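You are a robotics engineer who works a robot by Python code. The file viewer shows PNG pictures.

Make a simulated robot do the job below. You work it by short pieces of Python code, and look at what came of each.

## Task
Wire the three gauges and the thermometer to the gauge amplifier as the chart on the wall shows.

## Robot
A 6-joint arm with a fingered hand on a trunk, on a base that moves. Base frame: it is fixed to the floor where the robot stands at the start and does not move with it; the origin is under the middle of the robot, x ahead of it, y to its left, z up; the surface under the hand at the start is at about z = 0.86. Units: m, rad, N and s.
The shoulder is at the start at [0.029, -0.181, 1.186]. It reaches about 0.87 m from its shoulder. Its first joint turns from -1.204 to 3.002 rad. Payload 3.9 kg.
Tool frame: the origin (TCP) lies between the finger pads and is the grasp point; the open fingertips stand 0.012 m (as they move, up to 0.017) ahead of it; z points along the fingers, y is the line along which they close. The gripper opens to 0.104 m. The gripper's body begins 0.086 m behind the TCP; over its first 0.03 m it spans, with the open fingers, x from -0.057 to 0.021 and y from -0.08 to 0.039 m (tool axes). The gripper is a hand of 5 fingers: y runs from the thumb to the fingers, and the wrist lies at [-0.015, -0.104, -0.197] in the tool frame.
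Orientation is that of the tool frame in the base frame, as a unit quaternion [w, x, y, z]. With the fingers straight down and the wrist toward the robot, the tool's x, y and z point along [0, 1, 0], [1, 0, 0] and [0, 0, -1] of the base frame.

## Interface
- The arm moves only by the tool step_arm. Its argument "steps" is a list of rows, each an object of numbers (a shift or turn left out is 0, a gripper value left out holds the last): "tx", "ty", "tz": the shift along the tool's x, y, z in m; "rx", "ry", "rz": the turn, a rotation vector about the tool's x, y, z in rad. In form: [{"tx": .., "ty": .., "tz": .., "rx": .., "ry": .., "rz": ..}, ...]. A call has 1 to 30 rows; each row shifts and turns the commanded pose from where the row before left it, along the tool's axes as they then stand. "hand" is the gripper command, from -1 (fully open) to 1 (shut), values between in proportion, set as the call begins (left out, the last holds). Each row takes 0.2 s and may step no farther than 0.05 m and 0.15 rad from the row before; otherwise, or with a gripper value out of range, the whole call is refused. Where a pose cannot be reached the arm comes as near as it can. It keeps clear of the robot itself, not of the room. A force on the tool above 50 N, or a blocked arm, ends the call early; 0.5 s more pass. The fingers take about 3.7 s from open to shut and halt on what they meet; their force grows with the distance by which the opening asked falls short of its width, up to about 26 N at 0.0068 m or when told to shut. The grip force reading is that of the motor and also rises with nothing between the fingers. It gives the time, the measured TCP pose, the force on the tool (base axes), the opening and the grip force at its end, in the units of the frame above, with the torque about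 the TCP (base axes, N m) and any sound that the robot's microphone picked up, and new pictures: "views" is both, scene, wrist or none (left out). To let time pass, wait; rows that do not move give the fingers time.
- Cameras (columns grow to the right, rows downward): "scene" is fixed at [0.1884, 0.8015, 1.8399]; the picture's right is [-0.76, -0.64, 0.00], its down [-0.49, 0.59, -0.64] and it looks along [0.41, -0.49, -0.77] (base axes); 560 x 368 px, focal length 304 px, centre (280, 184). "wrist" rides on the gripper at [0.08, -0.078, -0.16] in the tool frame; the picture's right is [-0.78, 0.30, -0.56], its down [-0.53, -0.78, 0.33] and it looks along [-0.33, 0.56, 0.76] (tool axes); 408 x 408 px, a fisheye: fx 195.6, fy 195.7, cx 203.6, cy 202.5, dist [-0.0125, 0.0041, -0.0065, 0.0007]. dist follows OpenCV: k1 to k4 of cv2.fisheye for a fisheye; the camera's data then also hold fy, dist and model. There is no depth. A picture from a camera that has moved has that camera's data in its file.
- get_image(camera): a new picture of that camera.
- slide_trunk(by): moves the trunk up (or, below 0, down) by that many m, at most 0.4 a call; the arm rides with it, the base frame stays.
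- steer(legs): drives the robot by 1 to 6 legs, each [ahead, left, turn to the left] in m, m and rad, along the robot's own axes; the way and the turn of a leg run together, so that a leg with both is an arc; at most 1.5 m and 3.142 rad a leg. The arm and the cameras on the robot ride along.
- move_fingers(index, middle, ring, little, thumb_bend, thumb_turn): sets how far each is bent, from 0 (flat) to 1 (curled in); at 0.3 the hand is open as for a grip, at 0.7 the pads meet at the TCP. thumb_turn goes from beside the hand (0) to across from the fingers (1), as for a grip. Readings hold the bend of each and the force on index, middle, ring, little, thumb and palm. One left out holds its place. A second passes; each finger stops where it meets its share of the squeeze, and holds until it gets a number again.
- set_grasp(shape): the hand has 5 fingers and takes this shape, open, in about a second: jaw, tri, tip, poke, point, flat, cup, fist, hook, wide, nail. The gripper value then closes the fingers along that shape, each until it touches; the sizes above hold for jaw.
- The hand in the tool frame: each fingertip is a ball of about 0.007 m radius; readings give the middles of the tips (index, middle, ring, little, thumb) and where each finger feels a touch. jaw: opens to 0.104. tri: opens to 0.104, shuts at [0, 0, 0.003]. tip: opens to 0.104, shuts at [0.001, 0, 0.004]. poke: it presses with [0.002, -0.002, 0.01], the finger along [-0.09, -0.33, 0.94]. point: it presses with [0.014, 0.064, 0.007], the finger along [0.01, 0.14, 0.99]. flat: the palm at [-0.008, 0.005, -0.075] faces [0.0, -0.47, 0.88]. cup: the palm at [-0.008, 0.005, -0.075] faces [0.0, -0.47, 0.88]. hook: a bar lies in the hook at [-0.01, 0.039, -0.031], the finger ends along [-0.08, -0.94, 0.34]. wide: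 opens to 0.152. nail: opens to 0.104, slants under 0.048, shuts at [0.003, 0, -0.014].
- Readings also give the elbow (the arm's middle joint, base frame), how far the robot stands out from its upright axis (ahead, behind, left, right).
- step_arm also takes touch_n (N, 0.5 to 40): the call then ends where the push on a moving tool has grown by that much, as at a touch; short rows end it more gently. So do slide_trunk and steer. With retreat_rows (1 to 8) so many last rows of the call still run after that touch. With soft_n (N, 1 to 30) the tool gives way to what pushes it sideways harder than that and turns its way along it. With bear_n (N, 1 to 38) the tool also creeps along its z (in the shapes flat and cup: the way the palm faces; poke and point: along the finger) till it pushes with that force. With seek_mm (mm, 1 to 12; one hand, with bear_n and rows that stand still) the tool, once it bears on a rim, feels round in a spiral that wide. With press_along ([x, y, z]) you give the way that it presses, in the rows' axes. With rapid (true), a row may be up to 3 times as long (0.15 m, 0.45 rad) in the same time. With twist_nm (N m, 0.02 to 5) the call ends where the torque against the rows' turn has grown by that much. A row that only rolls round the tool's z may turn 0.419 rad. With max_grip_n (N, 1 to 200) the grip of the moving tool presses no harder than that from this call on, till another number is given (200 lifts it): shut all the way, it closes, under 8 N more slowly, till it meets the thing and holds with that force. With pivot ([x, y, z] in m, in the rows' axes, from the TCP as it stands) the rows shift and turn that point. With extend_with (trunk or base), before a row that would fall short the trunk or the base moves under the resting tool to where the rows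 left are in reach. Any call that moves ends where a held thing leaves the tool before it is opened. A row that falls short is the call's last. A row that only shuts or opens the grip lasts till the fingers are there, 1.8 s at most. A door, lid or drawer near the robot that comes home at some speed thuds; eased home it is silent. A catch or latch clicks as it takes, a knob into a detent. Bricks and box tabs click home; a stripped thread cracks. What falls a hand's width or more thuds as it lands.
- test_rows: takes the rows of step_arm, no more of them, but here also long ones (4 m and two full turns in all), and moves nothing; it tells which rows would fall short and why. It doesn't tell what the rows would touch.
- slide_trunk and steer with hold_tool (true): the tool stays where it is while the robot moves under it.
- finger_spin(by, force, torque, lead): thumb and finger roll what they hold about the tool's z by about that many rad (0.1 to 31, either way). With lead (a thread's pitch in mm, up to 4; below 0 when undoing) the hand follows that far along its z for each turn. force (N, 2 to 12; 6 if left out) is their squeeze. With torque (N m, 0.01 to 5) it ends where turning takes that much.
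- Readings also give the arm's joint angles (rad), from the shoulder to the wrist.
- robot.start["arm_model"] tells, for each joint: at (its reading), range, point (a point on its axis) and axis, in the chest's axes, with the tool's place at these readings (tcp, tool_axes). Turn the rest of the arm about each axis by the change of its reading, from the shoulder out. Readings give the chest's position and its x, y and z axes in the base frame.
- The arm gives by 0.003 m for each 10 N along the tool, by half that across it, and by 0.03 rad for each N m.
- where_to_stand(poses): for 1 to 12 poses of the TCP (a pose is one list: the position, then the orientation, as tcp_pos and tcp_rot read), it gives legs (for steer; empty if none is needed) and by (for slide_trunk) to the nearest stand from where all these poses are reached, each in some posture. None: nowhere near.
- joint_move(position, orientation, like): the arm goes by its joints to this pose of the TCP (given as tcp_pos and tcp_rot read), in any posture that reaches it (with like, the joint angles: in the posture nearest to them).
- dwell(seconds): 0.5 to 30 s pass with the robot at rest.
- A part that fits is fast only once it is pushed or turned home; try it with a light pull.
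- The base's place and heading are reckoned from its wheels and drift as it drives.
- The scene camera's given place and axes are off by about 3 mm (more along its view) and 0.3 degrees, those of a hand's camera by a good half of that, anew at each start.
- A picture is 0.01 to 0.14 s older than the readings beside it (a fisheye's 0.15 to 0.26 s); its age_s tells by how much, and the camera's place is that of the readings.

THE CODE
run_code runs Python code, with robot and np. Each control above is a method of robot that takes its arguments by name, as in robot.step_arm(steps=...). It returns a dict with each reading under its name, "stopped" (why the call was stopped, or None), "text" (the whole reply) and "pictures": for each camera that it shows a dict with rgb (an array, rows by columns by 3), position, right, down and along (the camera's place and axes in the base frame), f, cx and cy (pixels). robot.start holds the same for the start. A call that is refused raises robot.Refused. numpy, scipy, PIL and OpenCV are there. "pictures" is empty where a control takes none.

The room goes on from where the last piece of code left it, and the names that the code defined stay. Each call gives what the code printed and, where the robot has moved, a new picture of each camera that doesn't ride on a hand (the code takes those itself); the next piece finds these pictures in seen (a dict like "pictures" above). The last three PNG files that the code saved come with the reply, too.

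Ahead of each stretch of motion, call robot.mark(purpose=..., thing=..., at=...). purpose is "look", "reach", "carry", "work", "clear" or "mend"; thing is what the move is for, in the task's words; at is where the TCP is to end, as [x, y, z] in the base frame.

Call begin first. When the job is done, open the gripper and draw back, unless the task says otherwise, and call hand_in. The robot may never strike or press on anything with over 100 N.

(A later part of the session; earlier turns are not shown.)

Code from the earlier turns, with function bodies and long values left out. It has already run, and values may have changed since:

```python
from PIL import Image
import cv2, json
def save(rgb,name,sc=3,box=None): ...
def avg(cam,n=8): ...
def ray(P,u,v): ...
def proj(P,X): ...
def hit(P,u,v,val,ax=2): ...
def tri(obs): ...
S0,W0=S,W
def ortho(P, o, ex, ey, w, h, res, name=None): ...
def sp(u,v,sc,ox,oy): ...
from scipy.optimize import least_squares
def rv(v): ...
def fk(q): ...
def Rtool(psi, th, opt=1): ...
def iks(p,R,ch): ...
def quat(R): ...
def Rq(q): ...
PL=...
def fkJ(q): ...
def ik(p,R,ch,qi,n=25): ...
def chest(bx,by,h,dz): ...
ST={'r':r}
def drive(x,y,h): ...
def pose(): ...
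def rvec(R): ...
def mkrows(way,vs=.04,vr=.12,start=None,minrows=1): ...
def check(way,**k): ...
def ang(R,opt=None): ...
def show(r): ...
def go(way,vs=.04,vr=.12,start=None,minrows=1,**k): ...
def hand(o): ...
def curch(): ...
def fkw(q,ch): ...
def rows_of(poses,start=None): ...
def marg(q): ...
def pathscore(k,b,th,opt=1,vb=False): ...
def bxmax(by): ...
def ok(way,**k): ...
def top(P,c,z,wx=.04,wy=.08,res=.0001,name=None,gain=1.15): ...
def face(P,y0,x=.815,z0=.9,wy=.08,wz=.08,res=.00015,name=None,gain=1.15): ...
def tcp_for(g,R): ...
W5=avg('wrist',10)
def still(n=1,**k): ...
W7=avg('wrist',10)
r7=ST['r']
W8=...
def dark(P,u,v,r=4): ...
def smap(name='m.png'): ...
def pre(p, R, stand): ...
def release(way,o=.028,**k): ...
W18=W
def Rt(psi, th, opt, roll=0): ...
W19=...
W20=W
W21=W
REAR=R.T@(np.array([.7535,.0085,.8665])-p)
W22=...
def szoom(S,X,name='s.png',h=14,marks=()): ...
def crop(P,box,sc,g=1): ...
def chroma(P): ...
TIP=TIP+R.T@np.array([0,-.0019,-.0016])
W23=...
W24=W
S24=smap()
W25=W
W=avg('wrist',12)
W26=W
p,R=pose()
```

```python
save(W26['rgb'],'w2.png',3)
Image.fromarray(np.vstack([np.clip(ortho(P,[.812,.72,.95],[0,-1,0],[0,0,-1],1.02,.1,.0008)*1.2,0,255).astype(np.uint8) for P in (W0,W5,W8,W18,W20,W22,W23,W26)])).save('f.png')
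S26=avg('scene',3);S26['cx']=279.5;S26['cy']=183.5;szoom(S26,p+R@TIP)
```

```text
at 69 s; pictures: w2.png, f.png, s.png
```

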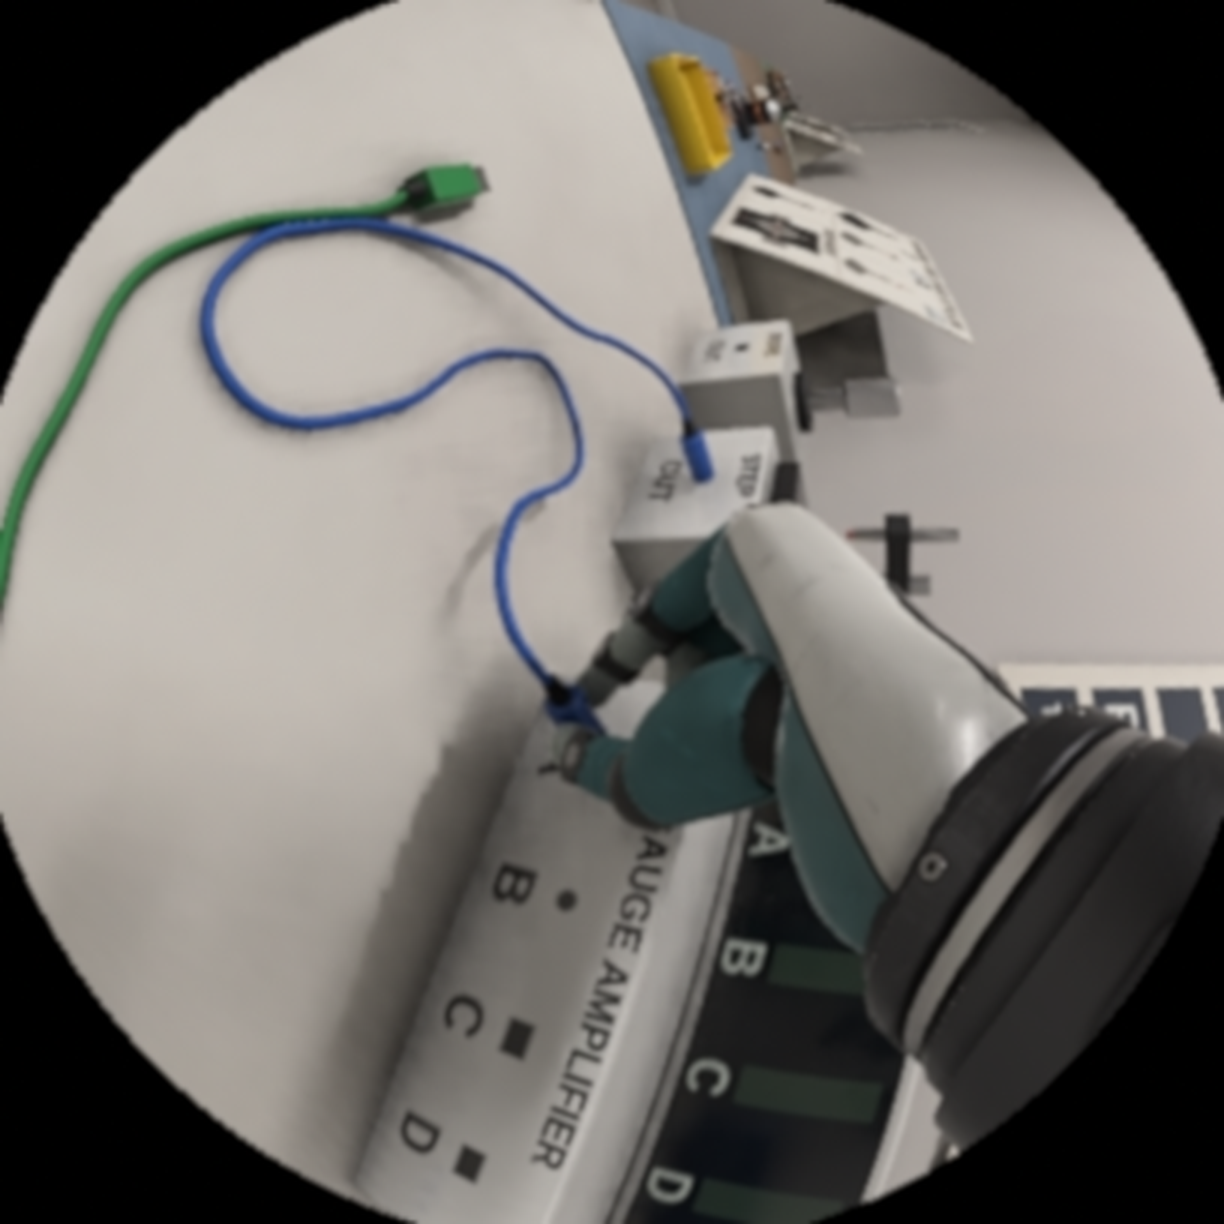

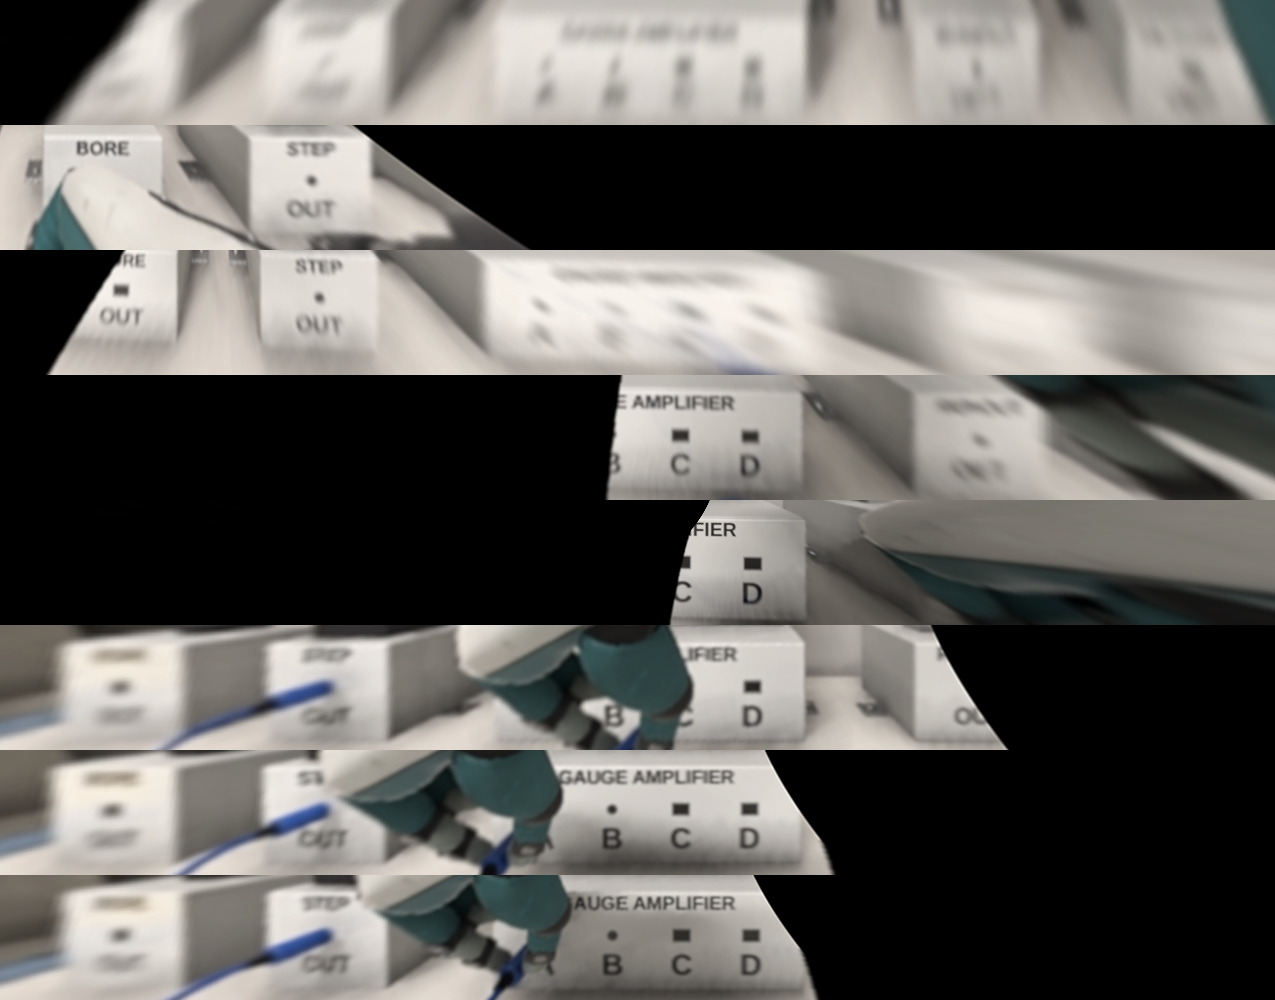

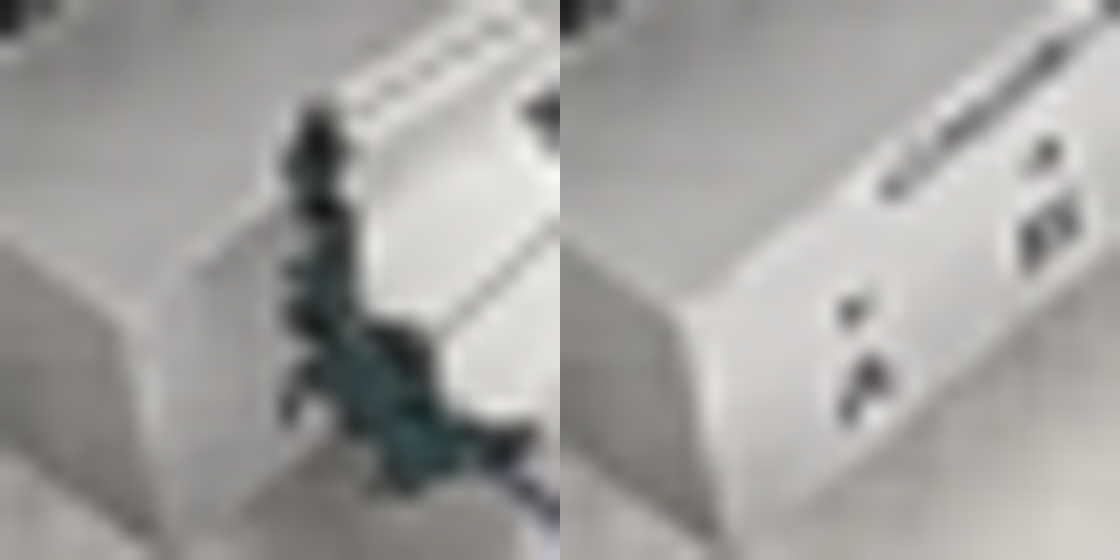

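```python
from scipy import ndimage
def cen(P,y,z,hy,hz,x=.812,sh=0):
    for it in range(5):
        res=.0003;ii,jj=np.meshgrid(np.arange(-hy,hy+1e-9,res),np.arange(-hz,hz+1e-9,res))
        X=np.stack([np.full(ii.shape,x),y+ii,z+jj],-1);uv=proj(P,X).astype(np.float32)
        g=cv2.remap(P['rgbf'].mean(2).astype(np.float32),uv[...,0],uv[...,1],cv2.INTER_CUBIC)
        m=np.ones(g.shape,bool);m[3:-3,3:-3]=False;A=np.stack([np.ones_like(ii),ii,jj],-1);c=np.linalg.lstsq(A[m],g[m],rcond=None)[0]
        w=1-g/np.maximum(A@c,1);q=np.std(w[m])/max(w.max(),1e-6);w=np.clip(w-.2*w.max(),0,None)
        y+=(w*ii).sum()/w.sum();z+=(w*jj).sum()/w.sum()
    return proj(P,[x,y,z]),q
WIN={'s':(.011,.010),'l':(.014,.013),'o':(.026,.014)}
raw={'W5':(W5,1,{'sSTEP':(311,180),'oSTEP':(310,209)}),
'W8':(W8,1,{'sBORE':(121,290),'oBORE':(121,316),'sSTEP':(319,297),'oSTEP':(318,324),'sA':(541,304)}),
'W18':(W18,2,{'sC':(680,435),'sD':(750,436),'lC':(680,464),'lD':(750,465),'sRUN':(980,440),'oRUN':(978,470)}),
'W19':(W19,2,{'sD':(752,563),'lD':(752,593)}),'W20':(W20,2,{'sD':(752,563),'lD':(752,593)}),
'W22':(W22,2,{'sD':(752,686),'lD':(752,716),'sBORE':(120,687),'oBORE':(120,716),'oSTEP':(325,716)}),
'W23':(W23,2,{'sB':(612,809),'sC':(680,809),'sD':(750,809),'lB':(612,838),'lC':(680,838),'lD':(750,838),'sBORE':(112,810),'oBORE':(112,839),'oSTEP':(321,839)}),
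'W26':(W26,2,{'sB':(612,935),'sC':(681,935),'sD':(751,935),'lB':(612,965),'lC':(680,965),'lD':(750,965),'sBORE':(121,935),'oBORE':(120,965),'oSTEP':(324,965)})}
OBS={}
for k,(P,st,d) in raw.items():
    OBS[k]={}
    for n,(c,rw) in d.items():
        uv,q=cen(P,.72-c*.0008,.95-(rw%125)*.0008,*WIN[n[0]]);OBS[k][n]=(uv,q)
    print(k,{n:round(float(v[1]),2) for n,v in OBS[k].items()})
SOB={n:dark(S0,*uv,2) for n,uv in {'sBORE':sp(435,735,10,130,165),'sSTEP':sp(805,430,10,130,165),'sA':sp(338,855,10,210,95),'sB':sp(432,777,10,210,95),'sC':sp(521,704,10,210,95),'sD':sp(610,632,10,210,95),'sRUN':sp(865,420,10,210,95),'sTH':sp(1082,243,10,210,95)}.items()}
for n,uv in SOB.items(): print(n,hit(S0,*uv,.8177,0))
def moved(P,w,t,about=None):
    Q=rv(w);D=dict(P);c=P['position'] if about is None else np.array(about)
    D['position']=Q@(P['position']-c)+c+t
    for a in ('right','down','along'):D[a]=Q@P[a]
    return D
names=['BORE','STEP','RUN'];keys=list(raw)
def unpack(x):
    ys=dict(zip(names,x[:3]));ys.update({n:.2025+x[3]*(1.5-i) for i,n in enumerate('ABCD')});L={}
    for n,y in ys.items():
        L['s'+n]=np.array([.812,y,x[4]])
        if n in names:L['o'+n]=np.array([.812,y+x[6],x[4]-x[5]])
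        elif n!='A':L['l'+n]=np.array([.812,y+x[7+'BCD'.index(n)],x[4]-x[10]])
    cams={}
    for i,k in enumerate(keys):
        P,st,_=raw[k];Cm=np.c_[P['right'],P['down'],P['along']];P=moved(P,Cm@x[11:14],Cm@x[14:17]);e=x[23+6*i:29+6*i];P=moved(P,e[:3],e[3:])
        s=x[17+3*(st-1):20+3*(st-1)];cams[k]=moved(P,[0,0,s[2]],np.array([s[0],s[1],0]),[.812,.3,0])
    return L,cams
def res(x):
    L,cams=unpack(x);o=[]
    for k in keys:
        for n,(uv,q) in OBS[k].items(): o+=list((proj(cams[k],L[n])-uv)/(.12 if q<.12 else .5))
    o+=list(x[11:14]/.003)+list(x[14:17]/.0017)+list(x[17:23]/.03)+list((x[23:].reshape(-1,6)/[.004,.004,.004,.001,.001,.001]).ravel())+[(x[0]-x[2]-.6885)/.002]
    return np.array(o)
x0=np.r_[.63,.463,-.058,.055,.903,.0235,0,0,0,0,.0235,np.zeros(12+6*len(keys))]
sol=least_squares(res,x0,x_scale=.001);x=sol.x;L,cams=unpack(x);print(sol.cost,len(sol.fun));print(x[:23]);print(x[23:].reshape(-1,6))
```

```text
W5 {'sSTEP': 0.01, 'oSTEP': 0.05}
W8 {'sBORE': 0.07, 'oBORE': 0.61, 'sSTEP': 0.01, 'oSTEP': 0.04, 'sA': 0.04}
W18 {'sC': 0.01, 'sD': 0.01, 'lC': 0.03, 'lD': 0.04, 'sRUN': 0.03, 'oRUN': 0.05}
W19 {'sD': 0.02, 'lD': 0.02}
W20 {'sD': 0.01, 'lD': 0.02}
W22 {'sD': 0.01, 'lD': 0.03, 'sBORE': 0.07, 'oBORE': 0.07, 'oSTEP': 0.45}
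W23 {'sB': 0.03, 'sC': 0.02, 'sD': 0.02, 'lB': 0.07, 'lC': 0.04, 'lD': 0.05, 'sBORE': 0.08, 'oBORE': 0.05, 'oSTEP': 0.49}
W26 {'sB': 0.01, 'sC': 0.01, 'sD': 0.01, 'lB': 0.05, 'lC': 0.05, 'lD': 0.04, 'sBORE': 0.07, 'oBORE': 0.07, 'oSTEP': 0.48}
sBORE [0.8177 0.6325 0.904 ]
sSTEP [0.8177 0.4615 0.9033]
sA [0.8177 0.2841 0.9027]
sB [0.8177 0.227  0.9017]
sC [0.8177 0.1731 0.9023]
sD [0.8177 0.1161 0.9014]
sRUN [ 0.8177 -0.0625  0.9007]
sTH [ 0.8177 -0.2337  0.8993]
2306.6246736917305 141
[ 0.6379  0.4632 -0.0534  0.0546  0.9026  0.0214  0.0049  0.001   0.0015  0.001   0.023   0.0082 -0.001   0.0044  0.0012  0.0014 -0.0012 -0.0042  0.0043
  0.0172  0.0005 -0.0002  0.0132]
[[-0.0019 -0.011  -0.0032  0.0003 -0.0009  0.0013]
 [ 0.     -0.0108  0.0029 -0.0003  0.0009 -0.0005]
 [ 0.0019  0.0073 -0.0001  0.0003 -0.0019 -0.0022]
 [-0.0008  0.0018  0.0006  0.0001  0.0004  0.0013]
 [ 0.002   0.0022  0.001  -0.0006  0.0012 -0.0001]
 [ 0.0045 -0.0005  0.0011  0.0004  0.0015  0.0005]
 [ 0.0057  0.002  -0.0042 -0.0004 -0.0001 -0.0001]
 [ 0.0065  0.0006  0.0023  0.0002 -0.001  -0.0002]]
at 69 s; pictures: none, as the robot has not moved
```

```python
for k in keys: OBS[k]={n:v for n,v in OBS[k].items() if v[1]<.12}
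sol=least_squares(res,x0,x_scale=.001,loss='soft_l1');x=sol.x;L,cams=unpack(x);print(sol.cost,len(sol.fun));print(x[:23]);print(x[23:].reshape(-1,6))
for k in keys: print(k,{n:(proj(cams[k],L[n])-v[0]).round(2).tolist() for n,v in OBS[k].items()})
XB=x.copy()
def circ(c,d,r,n=40):
    d=np.array(d)/np.linalg.norm(d);a=np.cross(d,[0,0,1.]);a/=np.linalg.norm(a);b=np.cross(d,a);t=np.linspace(0,2*np.pi,n)[:,None];return np.array(c)+r*(np.cos(t)*a+np.sin(t)*b)
def over(P,curves,box=(175,215,225,270),sc=12,g=1.8,cols=None):
    im=crop(P,box,sc,g)
    for i,c in enumerate(curves):
        uv=(proj(P,c)-box[:2]+.5)*sc;cv2.polylines(im,[np.round(uv*16).astype(np.int32)],False,cols[i] if cols else (255,0,255),1,cv2.LINE_AA,4)
    return im
def jack(rear,d): 
    d=np.array(d,float);rear=np.array(rear);return [circ(rear,d,.007),circ(rear+.03*d,d,.007),circ(rear+.06*d,d,.0032),circ(rear-.01*d,d,.003)]
c=cams['W26'];A=L['sA'];print(A)
Image.fromarray(np.hstack([over(c,jack(A-[.06-dd,0,0],[1,0,0])+[circ(A,[1,0,0],.0037)]) for dd in (0,.008)])).save('w.png')
Image.fromarray(over(c,jack(L['sSTEP']-[.03,0,0],[1,0,0]),box=(215,130,255,170),sc=16,g=1.2)).save('w2.png')
```

```text
28.805503924167194 133
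[ 0.6327  0.4617 -0.0565  0.0551  0.9017  0.023   0.0017  0.0008  0.0014  0.0008  0.0232 -0.0005  0.002   0.0011  0.0004 -0.0002 -0.0005 -0.001   0.0005
  0.0229 -0.0004  0.0004  0.0105]
[[-0.0035 -0.0004 -0.0026 -0.0002 -0.0006  0.0003]
 [ 0.0046  0.0008  0.0015  0.0002  0.0006 -0.0001]
 [-0.0011  0.0067  0.0024  0.0003 -0.001  -0.0006]
 [-0.0014  0.0001  0.0001  0.0003 -0.0002  0.0021]
 [ 0.0013  0.0006  0.0003 -0.0002  0.0005  0.0004]
 [ 0.0033  0.0007  0.001   0.0001  0.0008 -0.    ]
 [ 0.0021  0.003  -0.0065 -0.0006  0.0005 -0.0006]
 [ 0.003   0.0013  0.0013  0.0001 -0.0008 -0.0005]]
W5 {'sSTEP': [-0.01, 0.01], 'oSTEP': [0.02, -0.01]}
W8 {'sBORE': [-0.0, -0.0], 'sSTEP': [-0.04, -0.07], 'oSTEP': [0.06, 0.1], 'sA': [-0.01, 0.0]}
W18 {'sC': [0.14, -0.03], 'sD': [0.01, -0.01], 'lC': [-0.11, 0.15], 'lD': [-0.02, -0.04], 'sRUN': [-0.74, -0.39], 'oRUN': [0.28, 0.29]}
W19 {'sD': [0.02, -0.04], 'lD': [-0.02, 0.04]}
W20 {'sD': [0.03, -0.0], 'lD': [-0.04, -0.0]}
W22 {'sD': [0.01, -0.02], 'lD': [-0.01, 0.0], 'sBORE': [0.03, 0.1], 'oBORE': [-0.02, -0.09]}
W23 {'sB': [-0.01, -0.04], 'sC': [-0.06, -0.05], 'sD': [-0.04, 0.0], 'lB': [0.2, 0.02], 'lC': [0.08, 0.02], 'lD': [-0.07, 0.05], 'sBORE': [-0.06, 0.19], 'oBORE': [0.03, -0.16]}
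W26 {'sB': [-0.01, 0.02], 'sC': [-0.04, -0.02], 'sD': [0.02, -0.04], 'lB': [0.19, 0.06], 'lC': [0.03, 0.02], 'lD': [-0.15, -0.02], 'sBORE': [0.06, -0.02], 'oBORE': [-0.12, -0.02]}
[0.812  0.2852 0.9017]
at 69 s; pictures: w.png, w2.png
```

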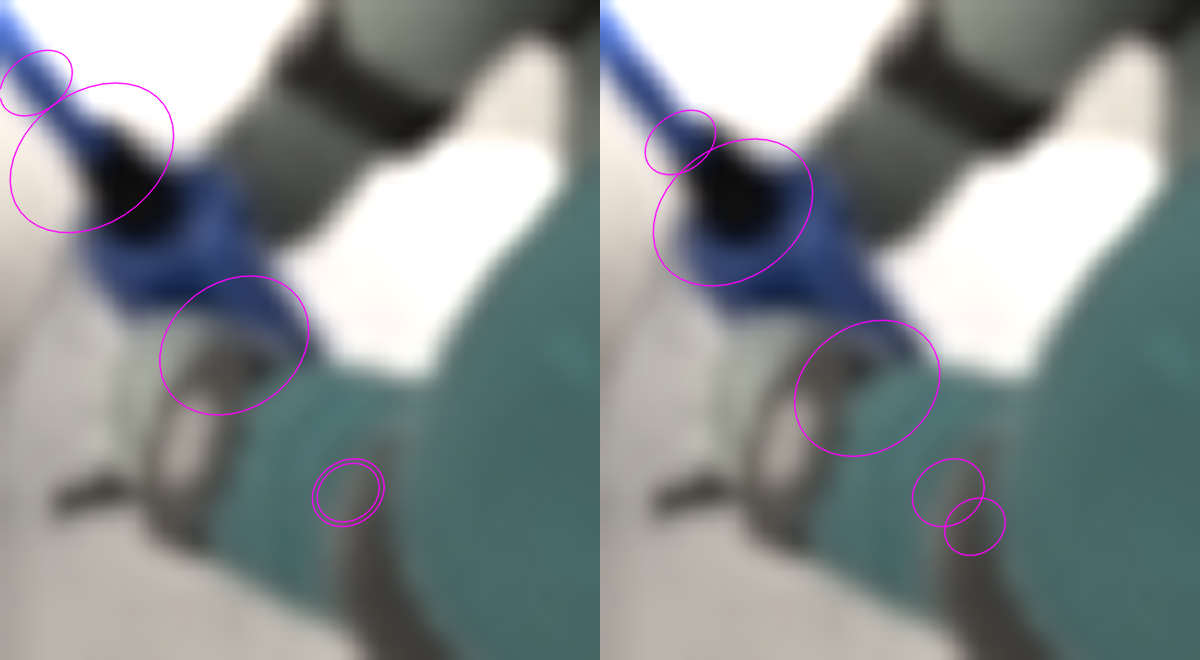

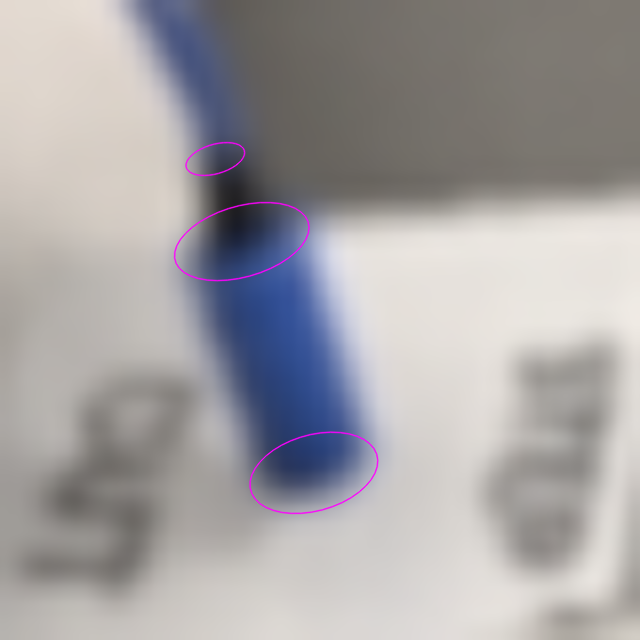

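```python
def tool_in_map(P,c,r):
    p,R=np.array(r['tcp_pos']),Rq(r['tcp_rot']);Cm=np.c_[P['right'],P['down'],P['along']];P1=moved(P,Cm@XB[11:14],Cm@XB[14:17])
    Q=np.c_[c['right'],c['down'],c['along']]@np.linalg.inv(np.c_[P1['right'],P1['down'],P1['along']]);return Q@(p-P1['position'])+c['position'],Q@R
pm,Rm=tool_in_map(W26,cams['W26'],ST['r']);print(pm,ang(Rm),pm+Rm@[.001,.0005,.007],L['sA'])
r=robot.dwell(seconds=1.5);print(r['force'],r.get('mean force'),r['wrist_torque'],r['tcp_pos'],r['opening'],r['touch']);ST['r']=r
```

```text
[0.7732 0.2849 0.9101] [ 0.96 33.65  0.33] [0.7762 0.2854 0.9037] [0.812  0.2852 0.9017]
[-2.6, 0.3, 0.4] [-1.48, -1.29, 0.86] [-0.01, 0.03, -0.04] [0.7734, 0.2853, 0.9105] 0.0066 [[0.0014, 0.0066, 0.0058], None, None, None, [0.0029, -0.0059, 0.0046]]
at 71 s; pictures: scene
```

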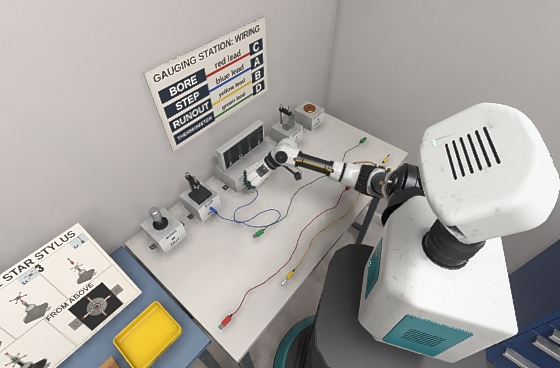

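```python
p,R=pose()
r=still(1,hand=hand(.021),max_grip_n=200)
R2=Rt(-.5,34,-1)
r=go([(p+[-.001,-.0007,-.0042],R2)],vs=.005,start=(p,R))
W=avg('wrist',12);W27=W
def pnp(P,st,use=None,vb=True):
    Cm=np.c_[P['right'],P['down'],P['along']];P1=moved(P,Cm@XB[11:14],Cm@XB[14:17]);s0=np.array(st[:3]);sg=st[3]
    def cam(e): 
        s=s0+e[6:];return moved(moved(P1,e[:3],e[3:6]),[0,0,s[2]],np.array([s[0],s[1],0]),[.812,.3,0])
    e=np.zeros(9)
    for it in range(2):
        c=cam(e);ob={}
        for n in (use or L):
            X=L[n];d=X-c['position'];a=np.arccos(d@c['along']/np.linalg.norm(d));uv=proj(c,X)
            if a>1.04 or uv.min()<3 or uv.max()>404 or np.linalg.norm(d)>.55: continue
            try: u,q=cen(c,X[1],X[2],*WIN[n[0]])
            except Exception: continue
            if q<.1 and np.linalg.norm(u-uv)<(12 if use else 4 if it==0 else 1): ob[n]=u
        f=lambda e:np.r_[np.concatenate([(proj(cam(e),L[n])-u)/.12 for n,u in ob.items()]),e/[.003,.003,.003,.001,.001,.001,sg,sg,sg*2]]
        so=least_squares(f,e,x_scale=.001,loss='soft_l1');e=so.x
    if vb: print('pnp',list(ob),round(so.cost,1),e)
    return cam(e),s0+e[6:]
ST2=[*XB[20:23],.0005]
c,_=pnp(W,ST2);pm,Rm=tool_in_map(W,c,ST['r']);print(pm,ang(Rm),pm+Rm@[0,0,.003])
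Image.fromarray(np.hstack([over(c,jack(L['sA']-[.06-dd,0,0],[1,0,0])+[circ(L['sA'],[1,0,0],.0037)]) for dd in (.011,)]+[over(c,[])])).save('w.png')
```

```text
t 72.0 stop: None p [0.7741, 0.2857, 0.9101] ang [ 0.29 33.72  0.15] F [0.6, -0.1, -0.1] T [-0.02, -0.02, 0.01] op 0.0228 ff 0.1 [0.1, 0.0, 0.1, 0.1, 0.0, 0.0] tips [0.0006, 0.0175, 0.0041] [0.0007, -0.0193, 0.0028]
   > mean force: [-0.62, -0.16, 0.38]
   > joints allow a turn about the tool's z of: [1.047, -1.745]
t 72.9 stop: None p [0.7729, 0.2857, 0.9067] ang [-0.46 33.97 -0.34] F [-0.2, -0.3, -0.1] T [0.0, 0.0, -0.03] op 0.0213 ff 0.1 [0.0, 0.1, 0.0, 0.0, 0.1, 0.0] tips [0.0006, 0.0175, 0.0041] [0.0007, -0.0193, 0.0028]
   > joints allow a turn about the tool's z of: [1.047, -1.745]
pnp ['sBORE', 'oBORE', 'sB', 'lB', 'sC', 'lC', 'sD', 'lD'] 3.1 [ 0.0027 -0.0014  0.0016  0.0008  0.0001  0.0004  0.0002  0.      0.0002]
[0.7735 0.2863 0.9076] [ 0.24 34.05 -0.19] [0.7752 0.2863 0.9051]
at 73 s; pictures: scene, w.png
```

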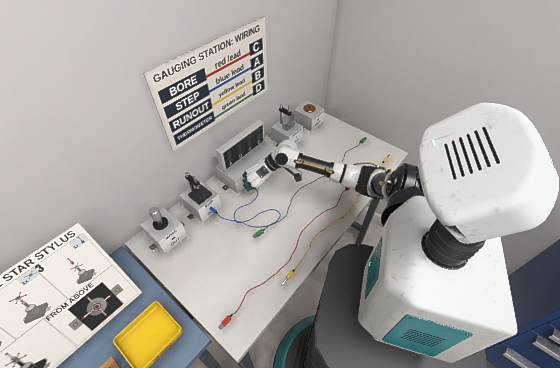

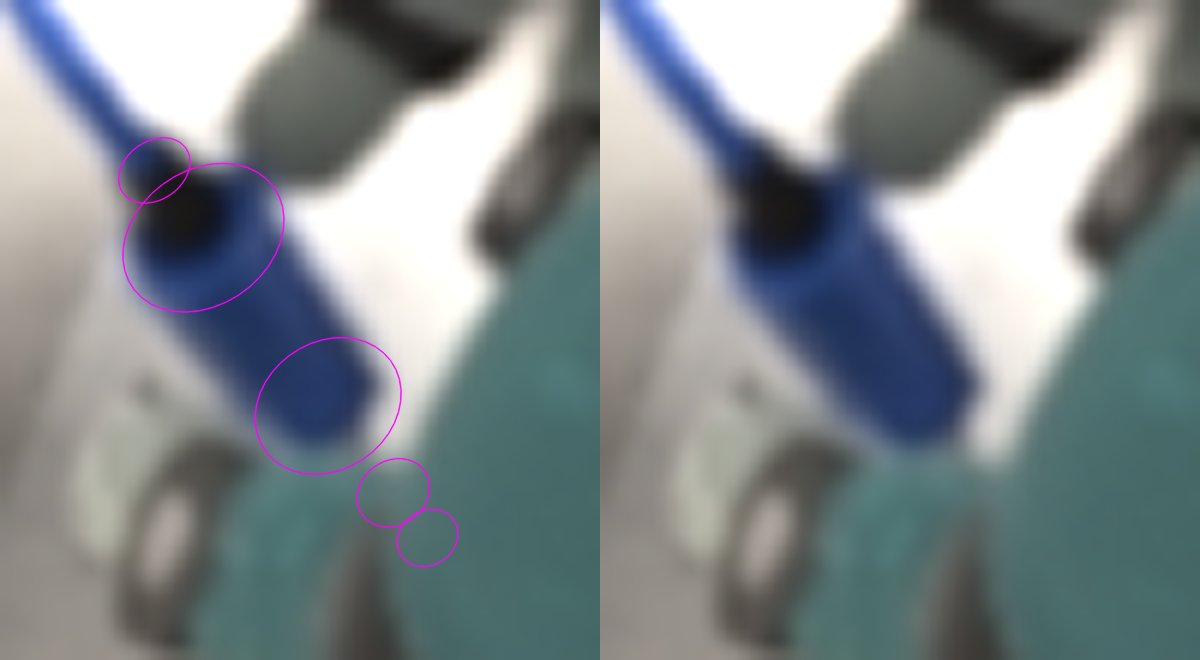

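```python
def ball(P,X,r):
    return circ(X,X-P['position'],r)
ft=np.array(ST['r']['fingertips'])
ims=[over(c,[ball(c,pm+Rm@ft[0],.006),ball(c,pm+Rm@ft[4],.007),ball(c,pm+Rm@(ft[4]+ft[0])/2,.0005),np.array([L['sA'],L['sA']-[.07,0,0]])],box=(172,210,222,270))]
r=r7;p7,R7=np.array(r['tcp_pos']),Rq(r['tcp_rot']);Cm=np.c_[W7['right'],W7['down'],W7['along']];c7=moved(W7,Cm@XB[11:14],Cm@XB[14:17]);ft=np.array(r['fingertips'])
ims.append(over(c7,[ball(c7,p7+R7@ft[0],.006),ball(c7,p7+R7@ft[4],.007),ball(c7,p7+R7@np.array([0,.0005,.0066]),.0005)],box=(172,210,222,270),g=1.2))
Image.fromarray(np.hstack(ims)).save('w.png')
```

```text
at 73 s; pictures: w.png
```

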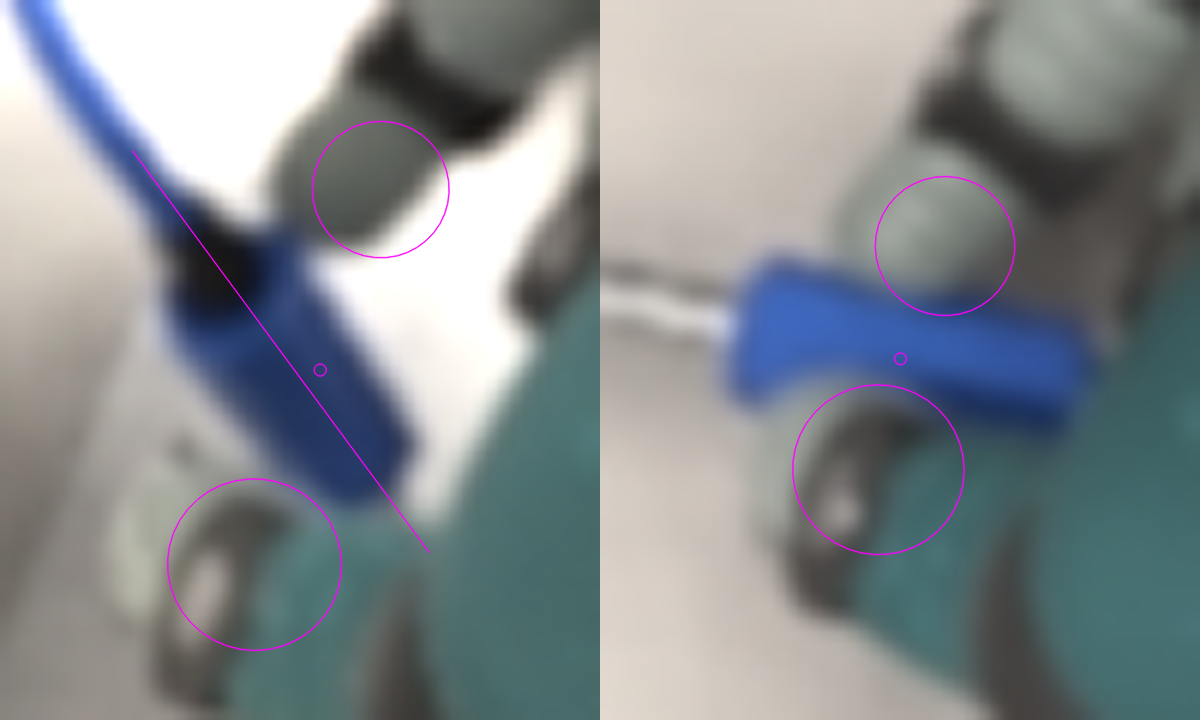

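```python
Xc=p7+R7@np.array([0,0,.004]);UVC=proj(c7,Xc)+[-2.8,-.9];Cm7=np.c_[W7['right'],W7['down'],W7['along']]
def res2(x): return np.r_[res(x),(proj(moved(W7,Cm7@x[11:14],Cm7@x[14:17]),Xc)-UVC)/.3]
sol=least_squares(res2,XB,x_scale=.001,loss='soft_l1',f_scale=2);XB=sol.x.copy();L,cams=unpack(XB);print(sol.cost,XB[:23],sol.fun[-2:])
L['sTH']=np.array([.812,.405-XB[0],XB[4]]);L['oTH']=L['sTH']+[0,XB[6],-XB[5]]
ST2=[*XB[20:23],.0005]
c,_=pnp(W,ST2);pm,Rm=tool_in_map(W,c,ST['r']);print(pm,ang(Rm),pm+Rm@[0,0,.003],L['sA'])
```

```text
40.40411004857723 [ 0.6314  0.4613 -0.0572  0.0552  0.9044  0.0229  0.0017  0.0008  0.0014  0.0008  0.0232 -0.0018  0.0023  0.0012  0.0031  0.0001 -0.0017  0.0019 -0.0001
  0.0224 -0.0004  0.0008  0.01  ] [0.4651 0.3463]
pnp ['sBORE', 'oBORE', 'sB', 'lB', 'sC', 'lC', 'sD', 'lD'] 2.8 [ 0.0022 -0.0008  0.0019  0.0006  0.0001  0.0002  0.0001  0.      0.0002]
[0.7733 0.2867 0.9072] [ 0.23 34.02 -0.21] [0.775  0.2867 0.9047] [0.812  0.2852 0.9044]
at 73 s; pictures: none, as the robot has not moved
```

```python
r=still(1,hand=1)
if r['opening']>.0085:
    p,R=pose()
    r=go([(p+[.004,-.0008,0],R),(p+[.030,-.0012,0],R)],vs=.0025,touch_n=22)
W=avg('wrist',12);W28=W
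c,_=pnp(W,ST2);pm,Rm=tool_in_map(W,c,ST['r']);print(pm,ang(Rm),pm+Rm@[0,0,.003])
Image.fromarray(np.hstack([over(c,jack(L['sA']-[.06-dd,0,0],[1,0,0])+[circ(L['sA'],[1,0,0],.0037)]) for dd in (.03,)]+[over(c,[])])).save('w.png');save(W['rgb'],'w2.png',2)
```

```text
t 74.6 stop: None p [0.7729, 0.2851, 0.9059] ang [-0.35 33.97 -0.37] F [0.5, 0.8, -0.3] T [0.02, 0.01, 0.0] op 0.0072 ff 11.8 [13.7, 0.0, 0.0, 0.0, 14.3, 0.0] tips [0.0009, 0.0092, 0.0037] [0.0002, -0.0115, 0.0026]
   > mean force: [-0.09, -0.01, 0.11]
   > touch: [[0.0011, 0.0059, 0.003], -, -, -, [0.0, -0.0062, 0.0026]]
   > joints allow a turn about the tool's z of: [1.047, -1.745]
pnp ['sBORE', 'oBORE', 'sB', 'lB', 'sC', 'lC', 'sD', 'lD'] 4.0 [ 0.0025  0.0004  0.0015  0.0005 -0.0001 -0.0007  0.0001 -0.      0.0002]
[0.7731 0.2858 0.9054] [ 0.32 33.95 -0.23] [0.7748 0.2858 0.9029]
at 75 s; pictures: scene, w.png, w2.png
```

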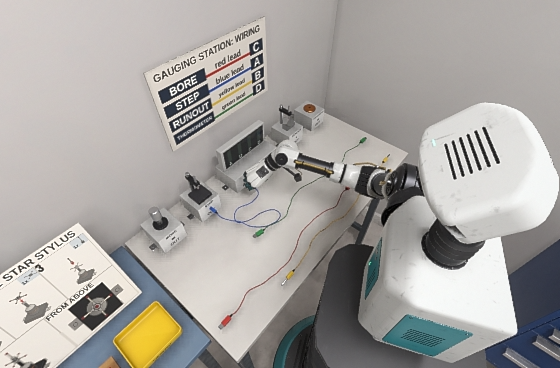

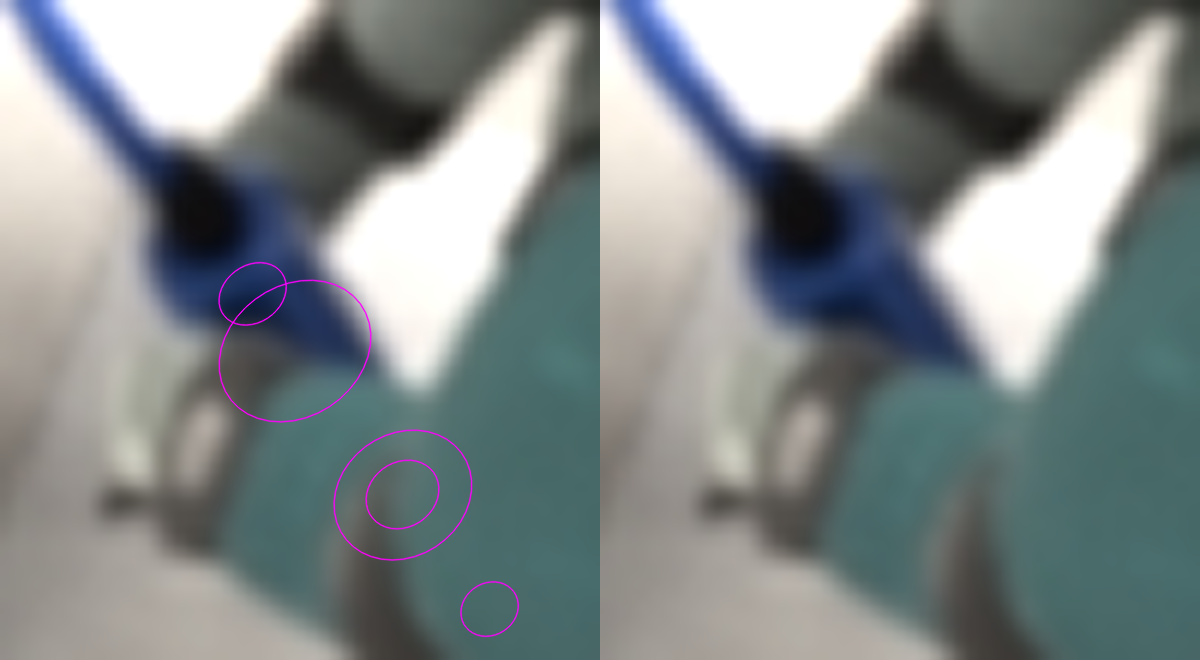

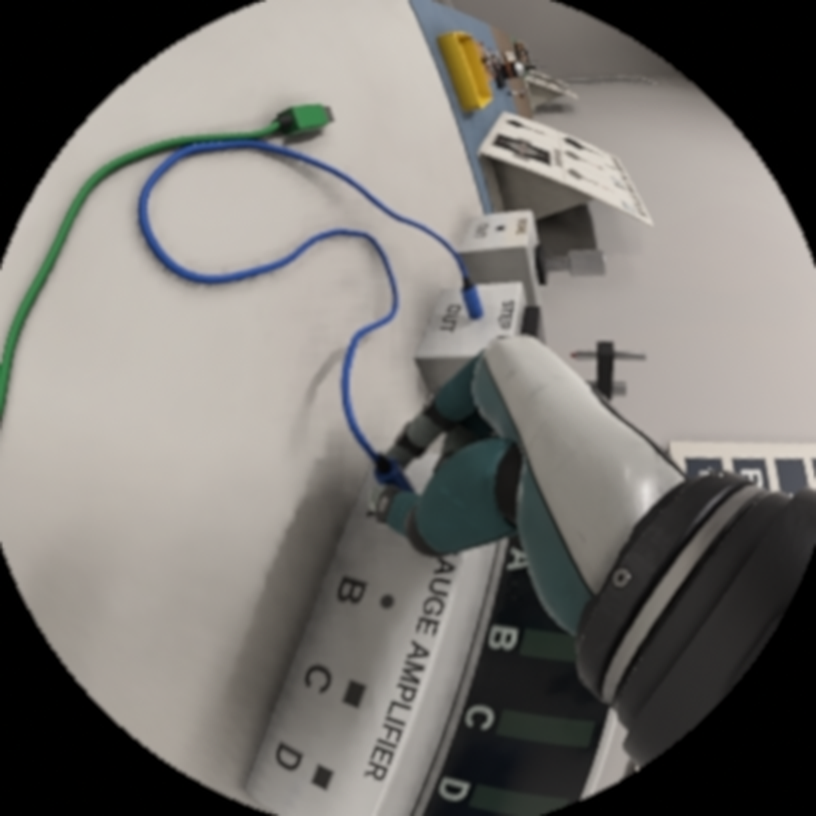

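```python
p,R=pose()
r=go([(p+[.004,0,.0009],R),(p+[.029,-.0003,.001],R)],vs=.0025,touch_n=19,max_grip_n=200,hand=1)
W=avg('wrist',12);W29=W
c,_=pnp(W,ST2);pm,Rm=tool_in_map(W,c,ST['r']);print(pm,ang(Rm),pm+Rm@[0,0,.003])
Image.fromarray(np.hstack([over(c,jack(L['sA']-[.06-dd,0,0],[1,0,0])+[circ(L['sA'],[1,0,0],.0037)]) for dd in (.03,)]+[over(c,[])])).save('w.png');save(W['rgb'],'w2.png',2)
```

```text
t 77.5 stop: None p [0.7961, 0.2849, 0.906] ang [-0.25 33.5  -0.04] F [-13.5, 1.4, -0.8] T [0.03, 0.07, 0.05] op 0.0076 ff 26.0 [27.0, 0.0, 0.0, 0.0, 26.4, 0.0] tips [0.0019, 0.0105, 0.0043] [0.0021, -0.0119, 0.0023]
   > touch: [[0.0005, 0.0066, 0.0023], -, -, -, [0.0016, -0.0071, 0.0022]]
   > joints allow a turn about the tool's z of: [1.047, -1.571]
   > heard: snap
pnp ['sBORE', 'oBORE', 'sB', 'lB', 'sC', 'lC', 'sD', 'lD'] 2.6 [ 0.0022  0.0008  0.0002  0.0001  0.0001 -0.0008  0.      0.      0.    ]
[0.7958 0.2859 0.9052] [ 0.34 33.45  0.08] [0.7975 0.2859 0.9027]
at 78 s; pictures: scene, w.png, w2.png
```

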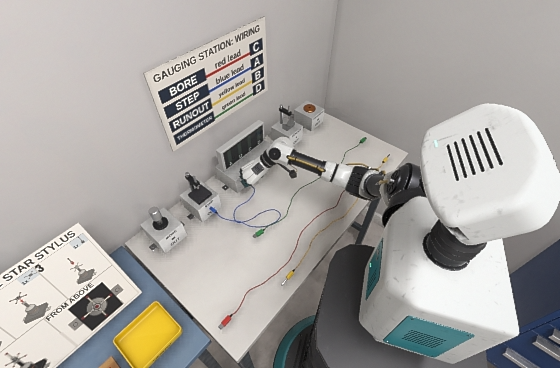

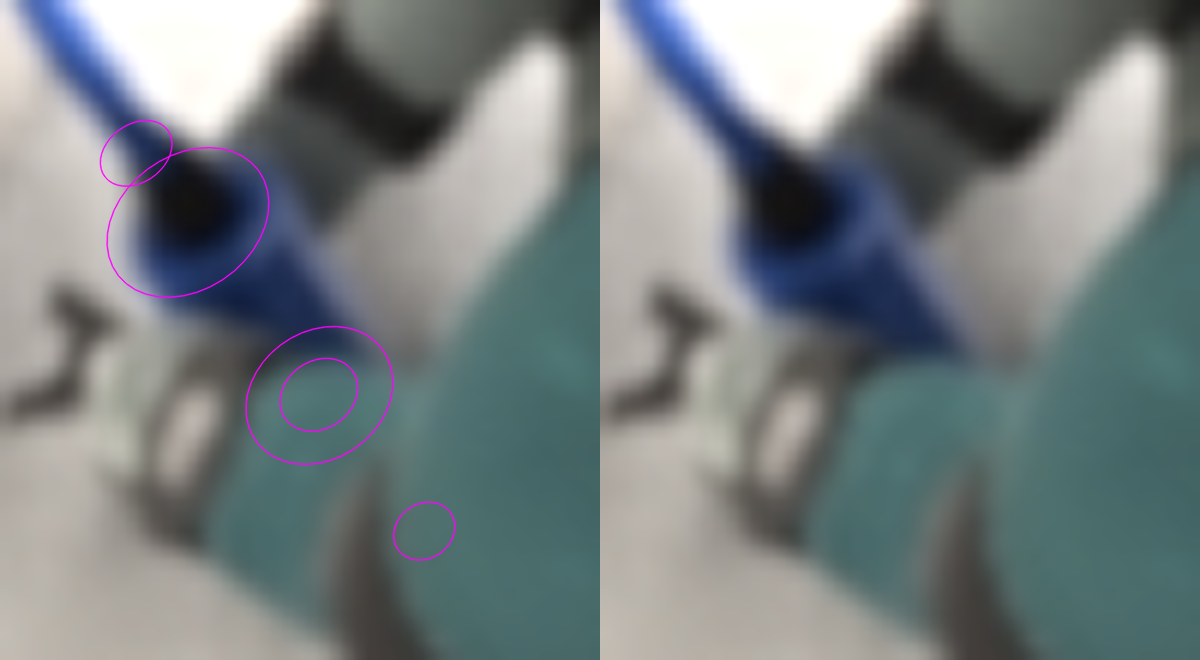

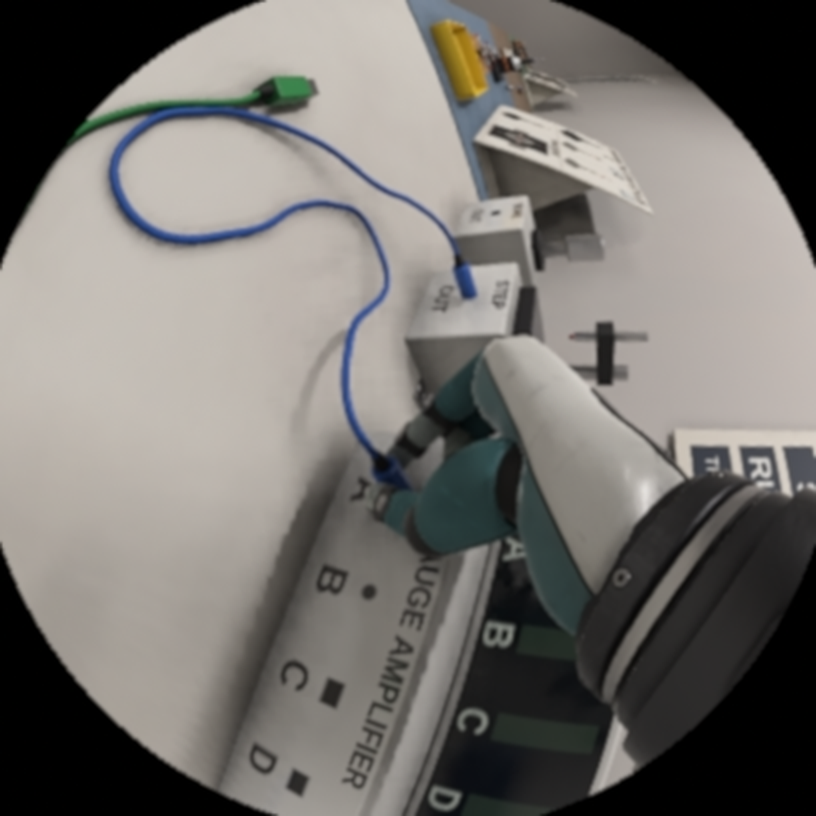

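```python
p,R=pose()
r=go([(p+[-.0105,0,0],R)],vs=.003)
PL['greenL']=([.617,.408],85,.118)
print(pathscore('greenL',(*ST['r']['robot x, y, heading'],.15),33,1,True))
p,R=pose()
way=[(p+[-.03,0,.04],R),([.66,.37,.975],R@rv(.7*rvec(R.T@Rt(85,33,1)))),([.598,.40,.91],Rt(85,33,1))]
check(way)
```

```text
t 79.0 stop: None p [0.7931, 0.2853, 0.9057] ang [-0.43 34.08 -0.23] F [0.6, -0.4, -2.4] T [0.0, 0.02, 0.03] op 0.0072 ff 26.1 [23.6, 0.1, 0.0, 0.0, 23.9, 0.1] tips [0.0016, 0.0105, 0.0034] [-0.0001, -0.0119, 0.0016]
   > touch: [[0.0, 0.006, 0.0037], -, -, -, [0.0005, -0.0064, 0.0022]]
   > joints allow a turn about the tool's z of: [1.047, -1.571]
[ 0.25  0.5   0.    1.21 -0.32 -1.23  2.17] [0.38 0.21 1.06] [0.68 0.22 1.06]
[-0.04  0.57  0.    1.56 -0.26 -1.36  2.27] [0.31 0.16 1.06] [0.61 0.22 1.06]
[-0.25  0.53  0.    1.84 -0.24 -1.13  1.99] [0.25 0.15 1.05] [0.54 0.25 1.06]
[-0.33  0.44  0.    1.99 -0.08 -0.92  1.52] [0.21 0.16 1.04] [0.5  0.27 1.06]
[-0.28  0.32  0.    2.08  0.3  -0.94  0.84] [0.21 0.2  1.03] [0.5  0.3  1.06]
[-0.28  0.28  0.    1.97  0.3  -0.84  0.78] [0.2  0.21 1.02] [0.5  0.3  1.03]
0.22629257009316955
0 [0.782 0.285 0.922] [ 0.15  0.74  0.    1.57  1.19 -1.   -1.48] e0.000 elb [0.37 0.13 1.1 ] wr [0.68 0.18 1.09]
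3 [0.735 0.291 0.957] [-0.07  0.91  0.    1.85  1.18 -0.84 -0.97] e0.000 elb [0.34 0.08 1.13] wr [0.64 0.19 1.13]
6 [0.709 0.313 0.968] [-0.15  0.92  0.    1.97  1.01 -0.77 -0.44] e0.000 elb [0.32 0.07 1.13] wr [0.61 0.2  1.14]
9 [0.688 0.342 0.973] [-0.18  0.82  0.    2.06  0.79 -0.83  0.02] e0.000 elb [0.31 0.09 1.11] wr [0.58 0.23 1.14]
12 [0.663 0.368 0.975] [-0.2   0.7   0.    2.14  0.59 -0.92  0.43] e0.000 elb [0.28 0.11 1.08] wr [0.56 0.26 1.14]
15 [0.627 0.387 0.949] [-0.28  0.51  0.    2.19  0.4  -0.97  0.72] e0.000 elb [0.24 0.14 1.05] wr [0.52 0.28 1.11]
18 [0.598 0.4   0.91 ] [-0.35  0.33  0.    2.15  0.28 -0.94  0.87] e0.000 elb [0.19 0.18 1.03] wr [0.48 0.29 1.07]
19 every row is in reach
fingertips at the last pose, as now bent (base frame): [[0.607, 0.403, 0.909], [0.592, 0.363, 0.956], [0.588, 0.345, 0.954], [0.585, 0.333, 0.951], [0.585, 0.403, 0.91]]
at 79 s; pictures: scene
```

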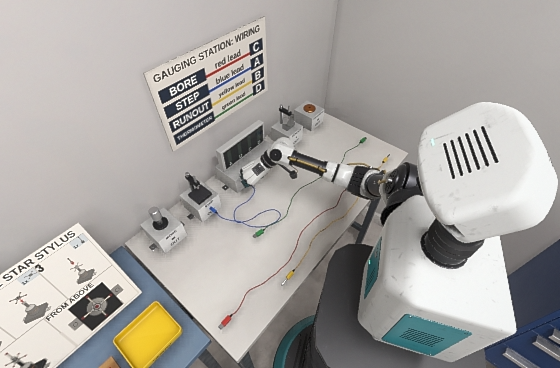

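```python
p,R=pose()
r=go([(p+[-.004,0,-.0005],R)],vs=.002,touch_n=3)
W=avg('wrist',12)
c,_=pnp(W,ST2);pm,Rm=tool_in_map(W,c,ST['r']);print(pm,ang(Rm),pm+Rm@[0,0,.003])
Image.fromarray(np.hstack([over(c,jack(L['sA']-[.06-dd,0,0],[1,0,0])+[circ(L['sA'],[1,0,0],.0037)]) for dd in (.03,)]+[over(c,[])])).save('w.png')
```

```text
t 80.1 stop: stopped in row 3: the force on the tool changed by as much as was asked; the commanded pose now lies on the row's line, as far along as the tool got p [0.7928, 0.2854, 0.9057] ang [-0.46 34.08 -0.34] F [2.5, -0.3, 0.3] T [-0.01, 0.0, -0.01] op 0.0071 ff 25.9 [23.3, 0.0, 0.1, 0.1, 24.5, 0.0] tips [0.0016, 0.0105, 0.0034] [-0.0001, -0.0119, 0.0016]
   > touch: [[-0.0009, 0.0063, 0.0026], -, -, -, [0.0002, -0.0076, 0.0019]]
   > joints allow a turn about the tool's z of: [1.047, -1.571]
   > stopped in row 3: the force on the tool changed by as much as was asked; the commanded pose now lies on the row's line, as far along as the tool got
pnp ['sBORE', 'oBORE', 'sB', 'lB', 'sC', 'lC', 'sD', 'lD'] 4.5 [ 0.0036  0.      0.0022  0.0013  0.0002 -0.0006  0.0002  0.0001  0.0002]
[0.7939 0.2869 0.9053] [ 0.25 34.08 -0.13] [0.7956 0.2869 0.9028]
at 80 s; pictures: scene, w.png
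```

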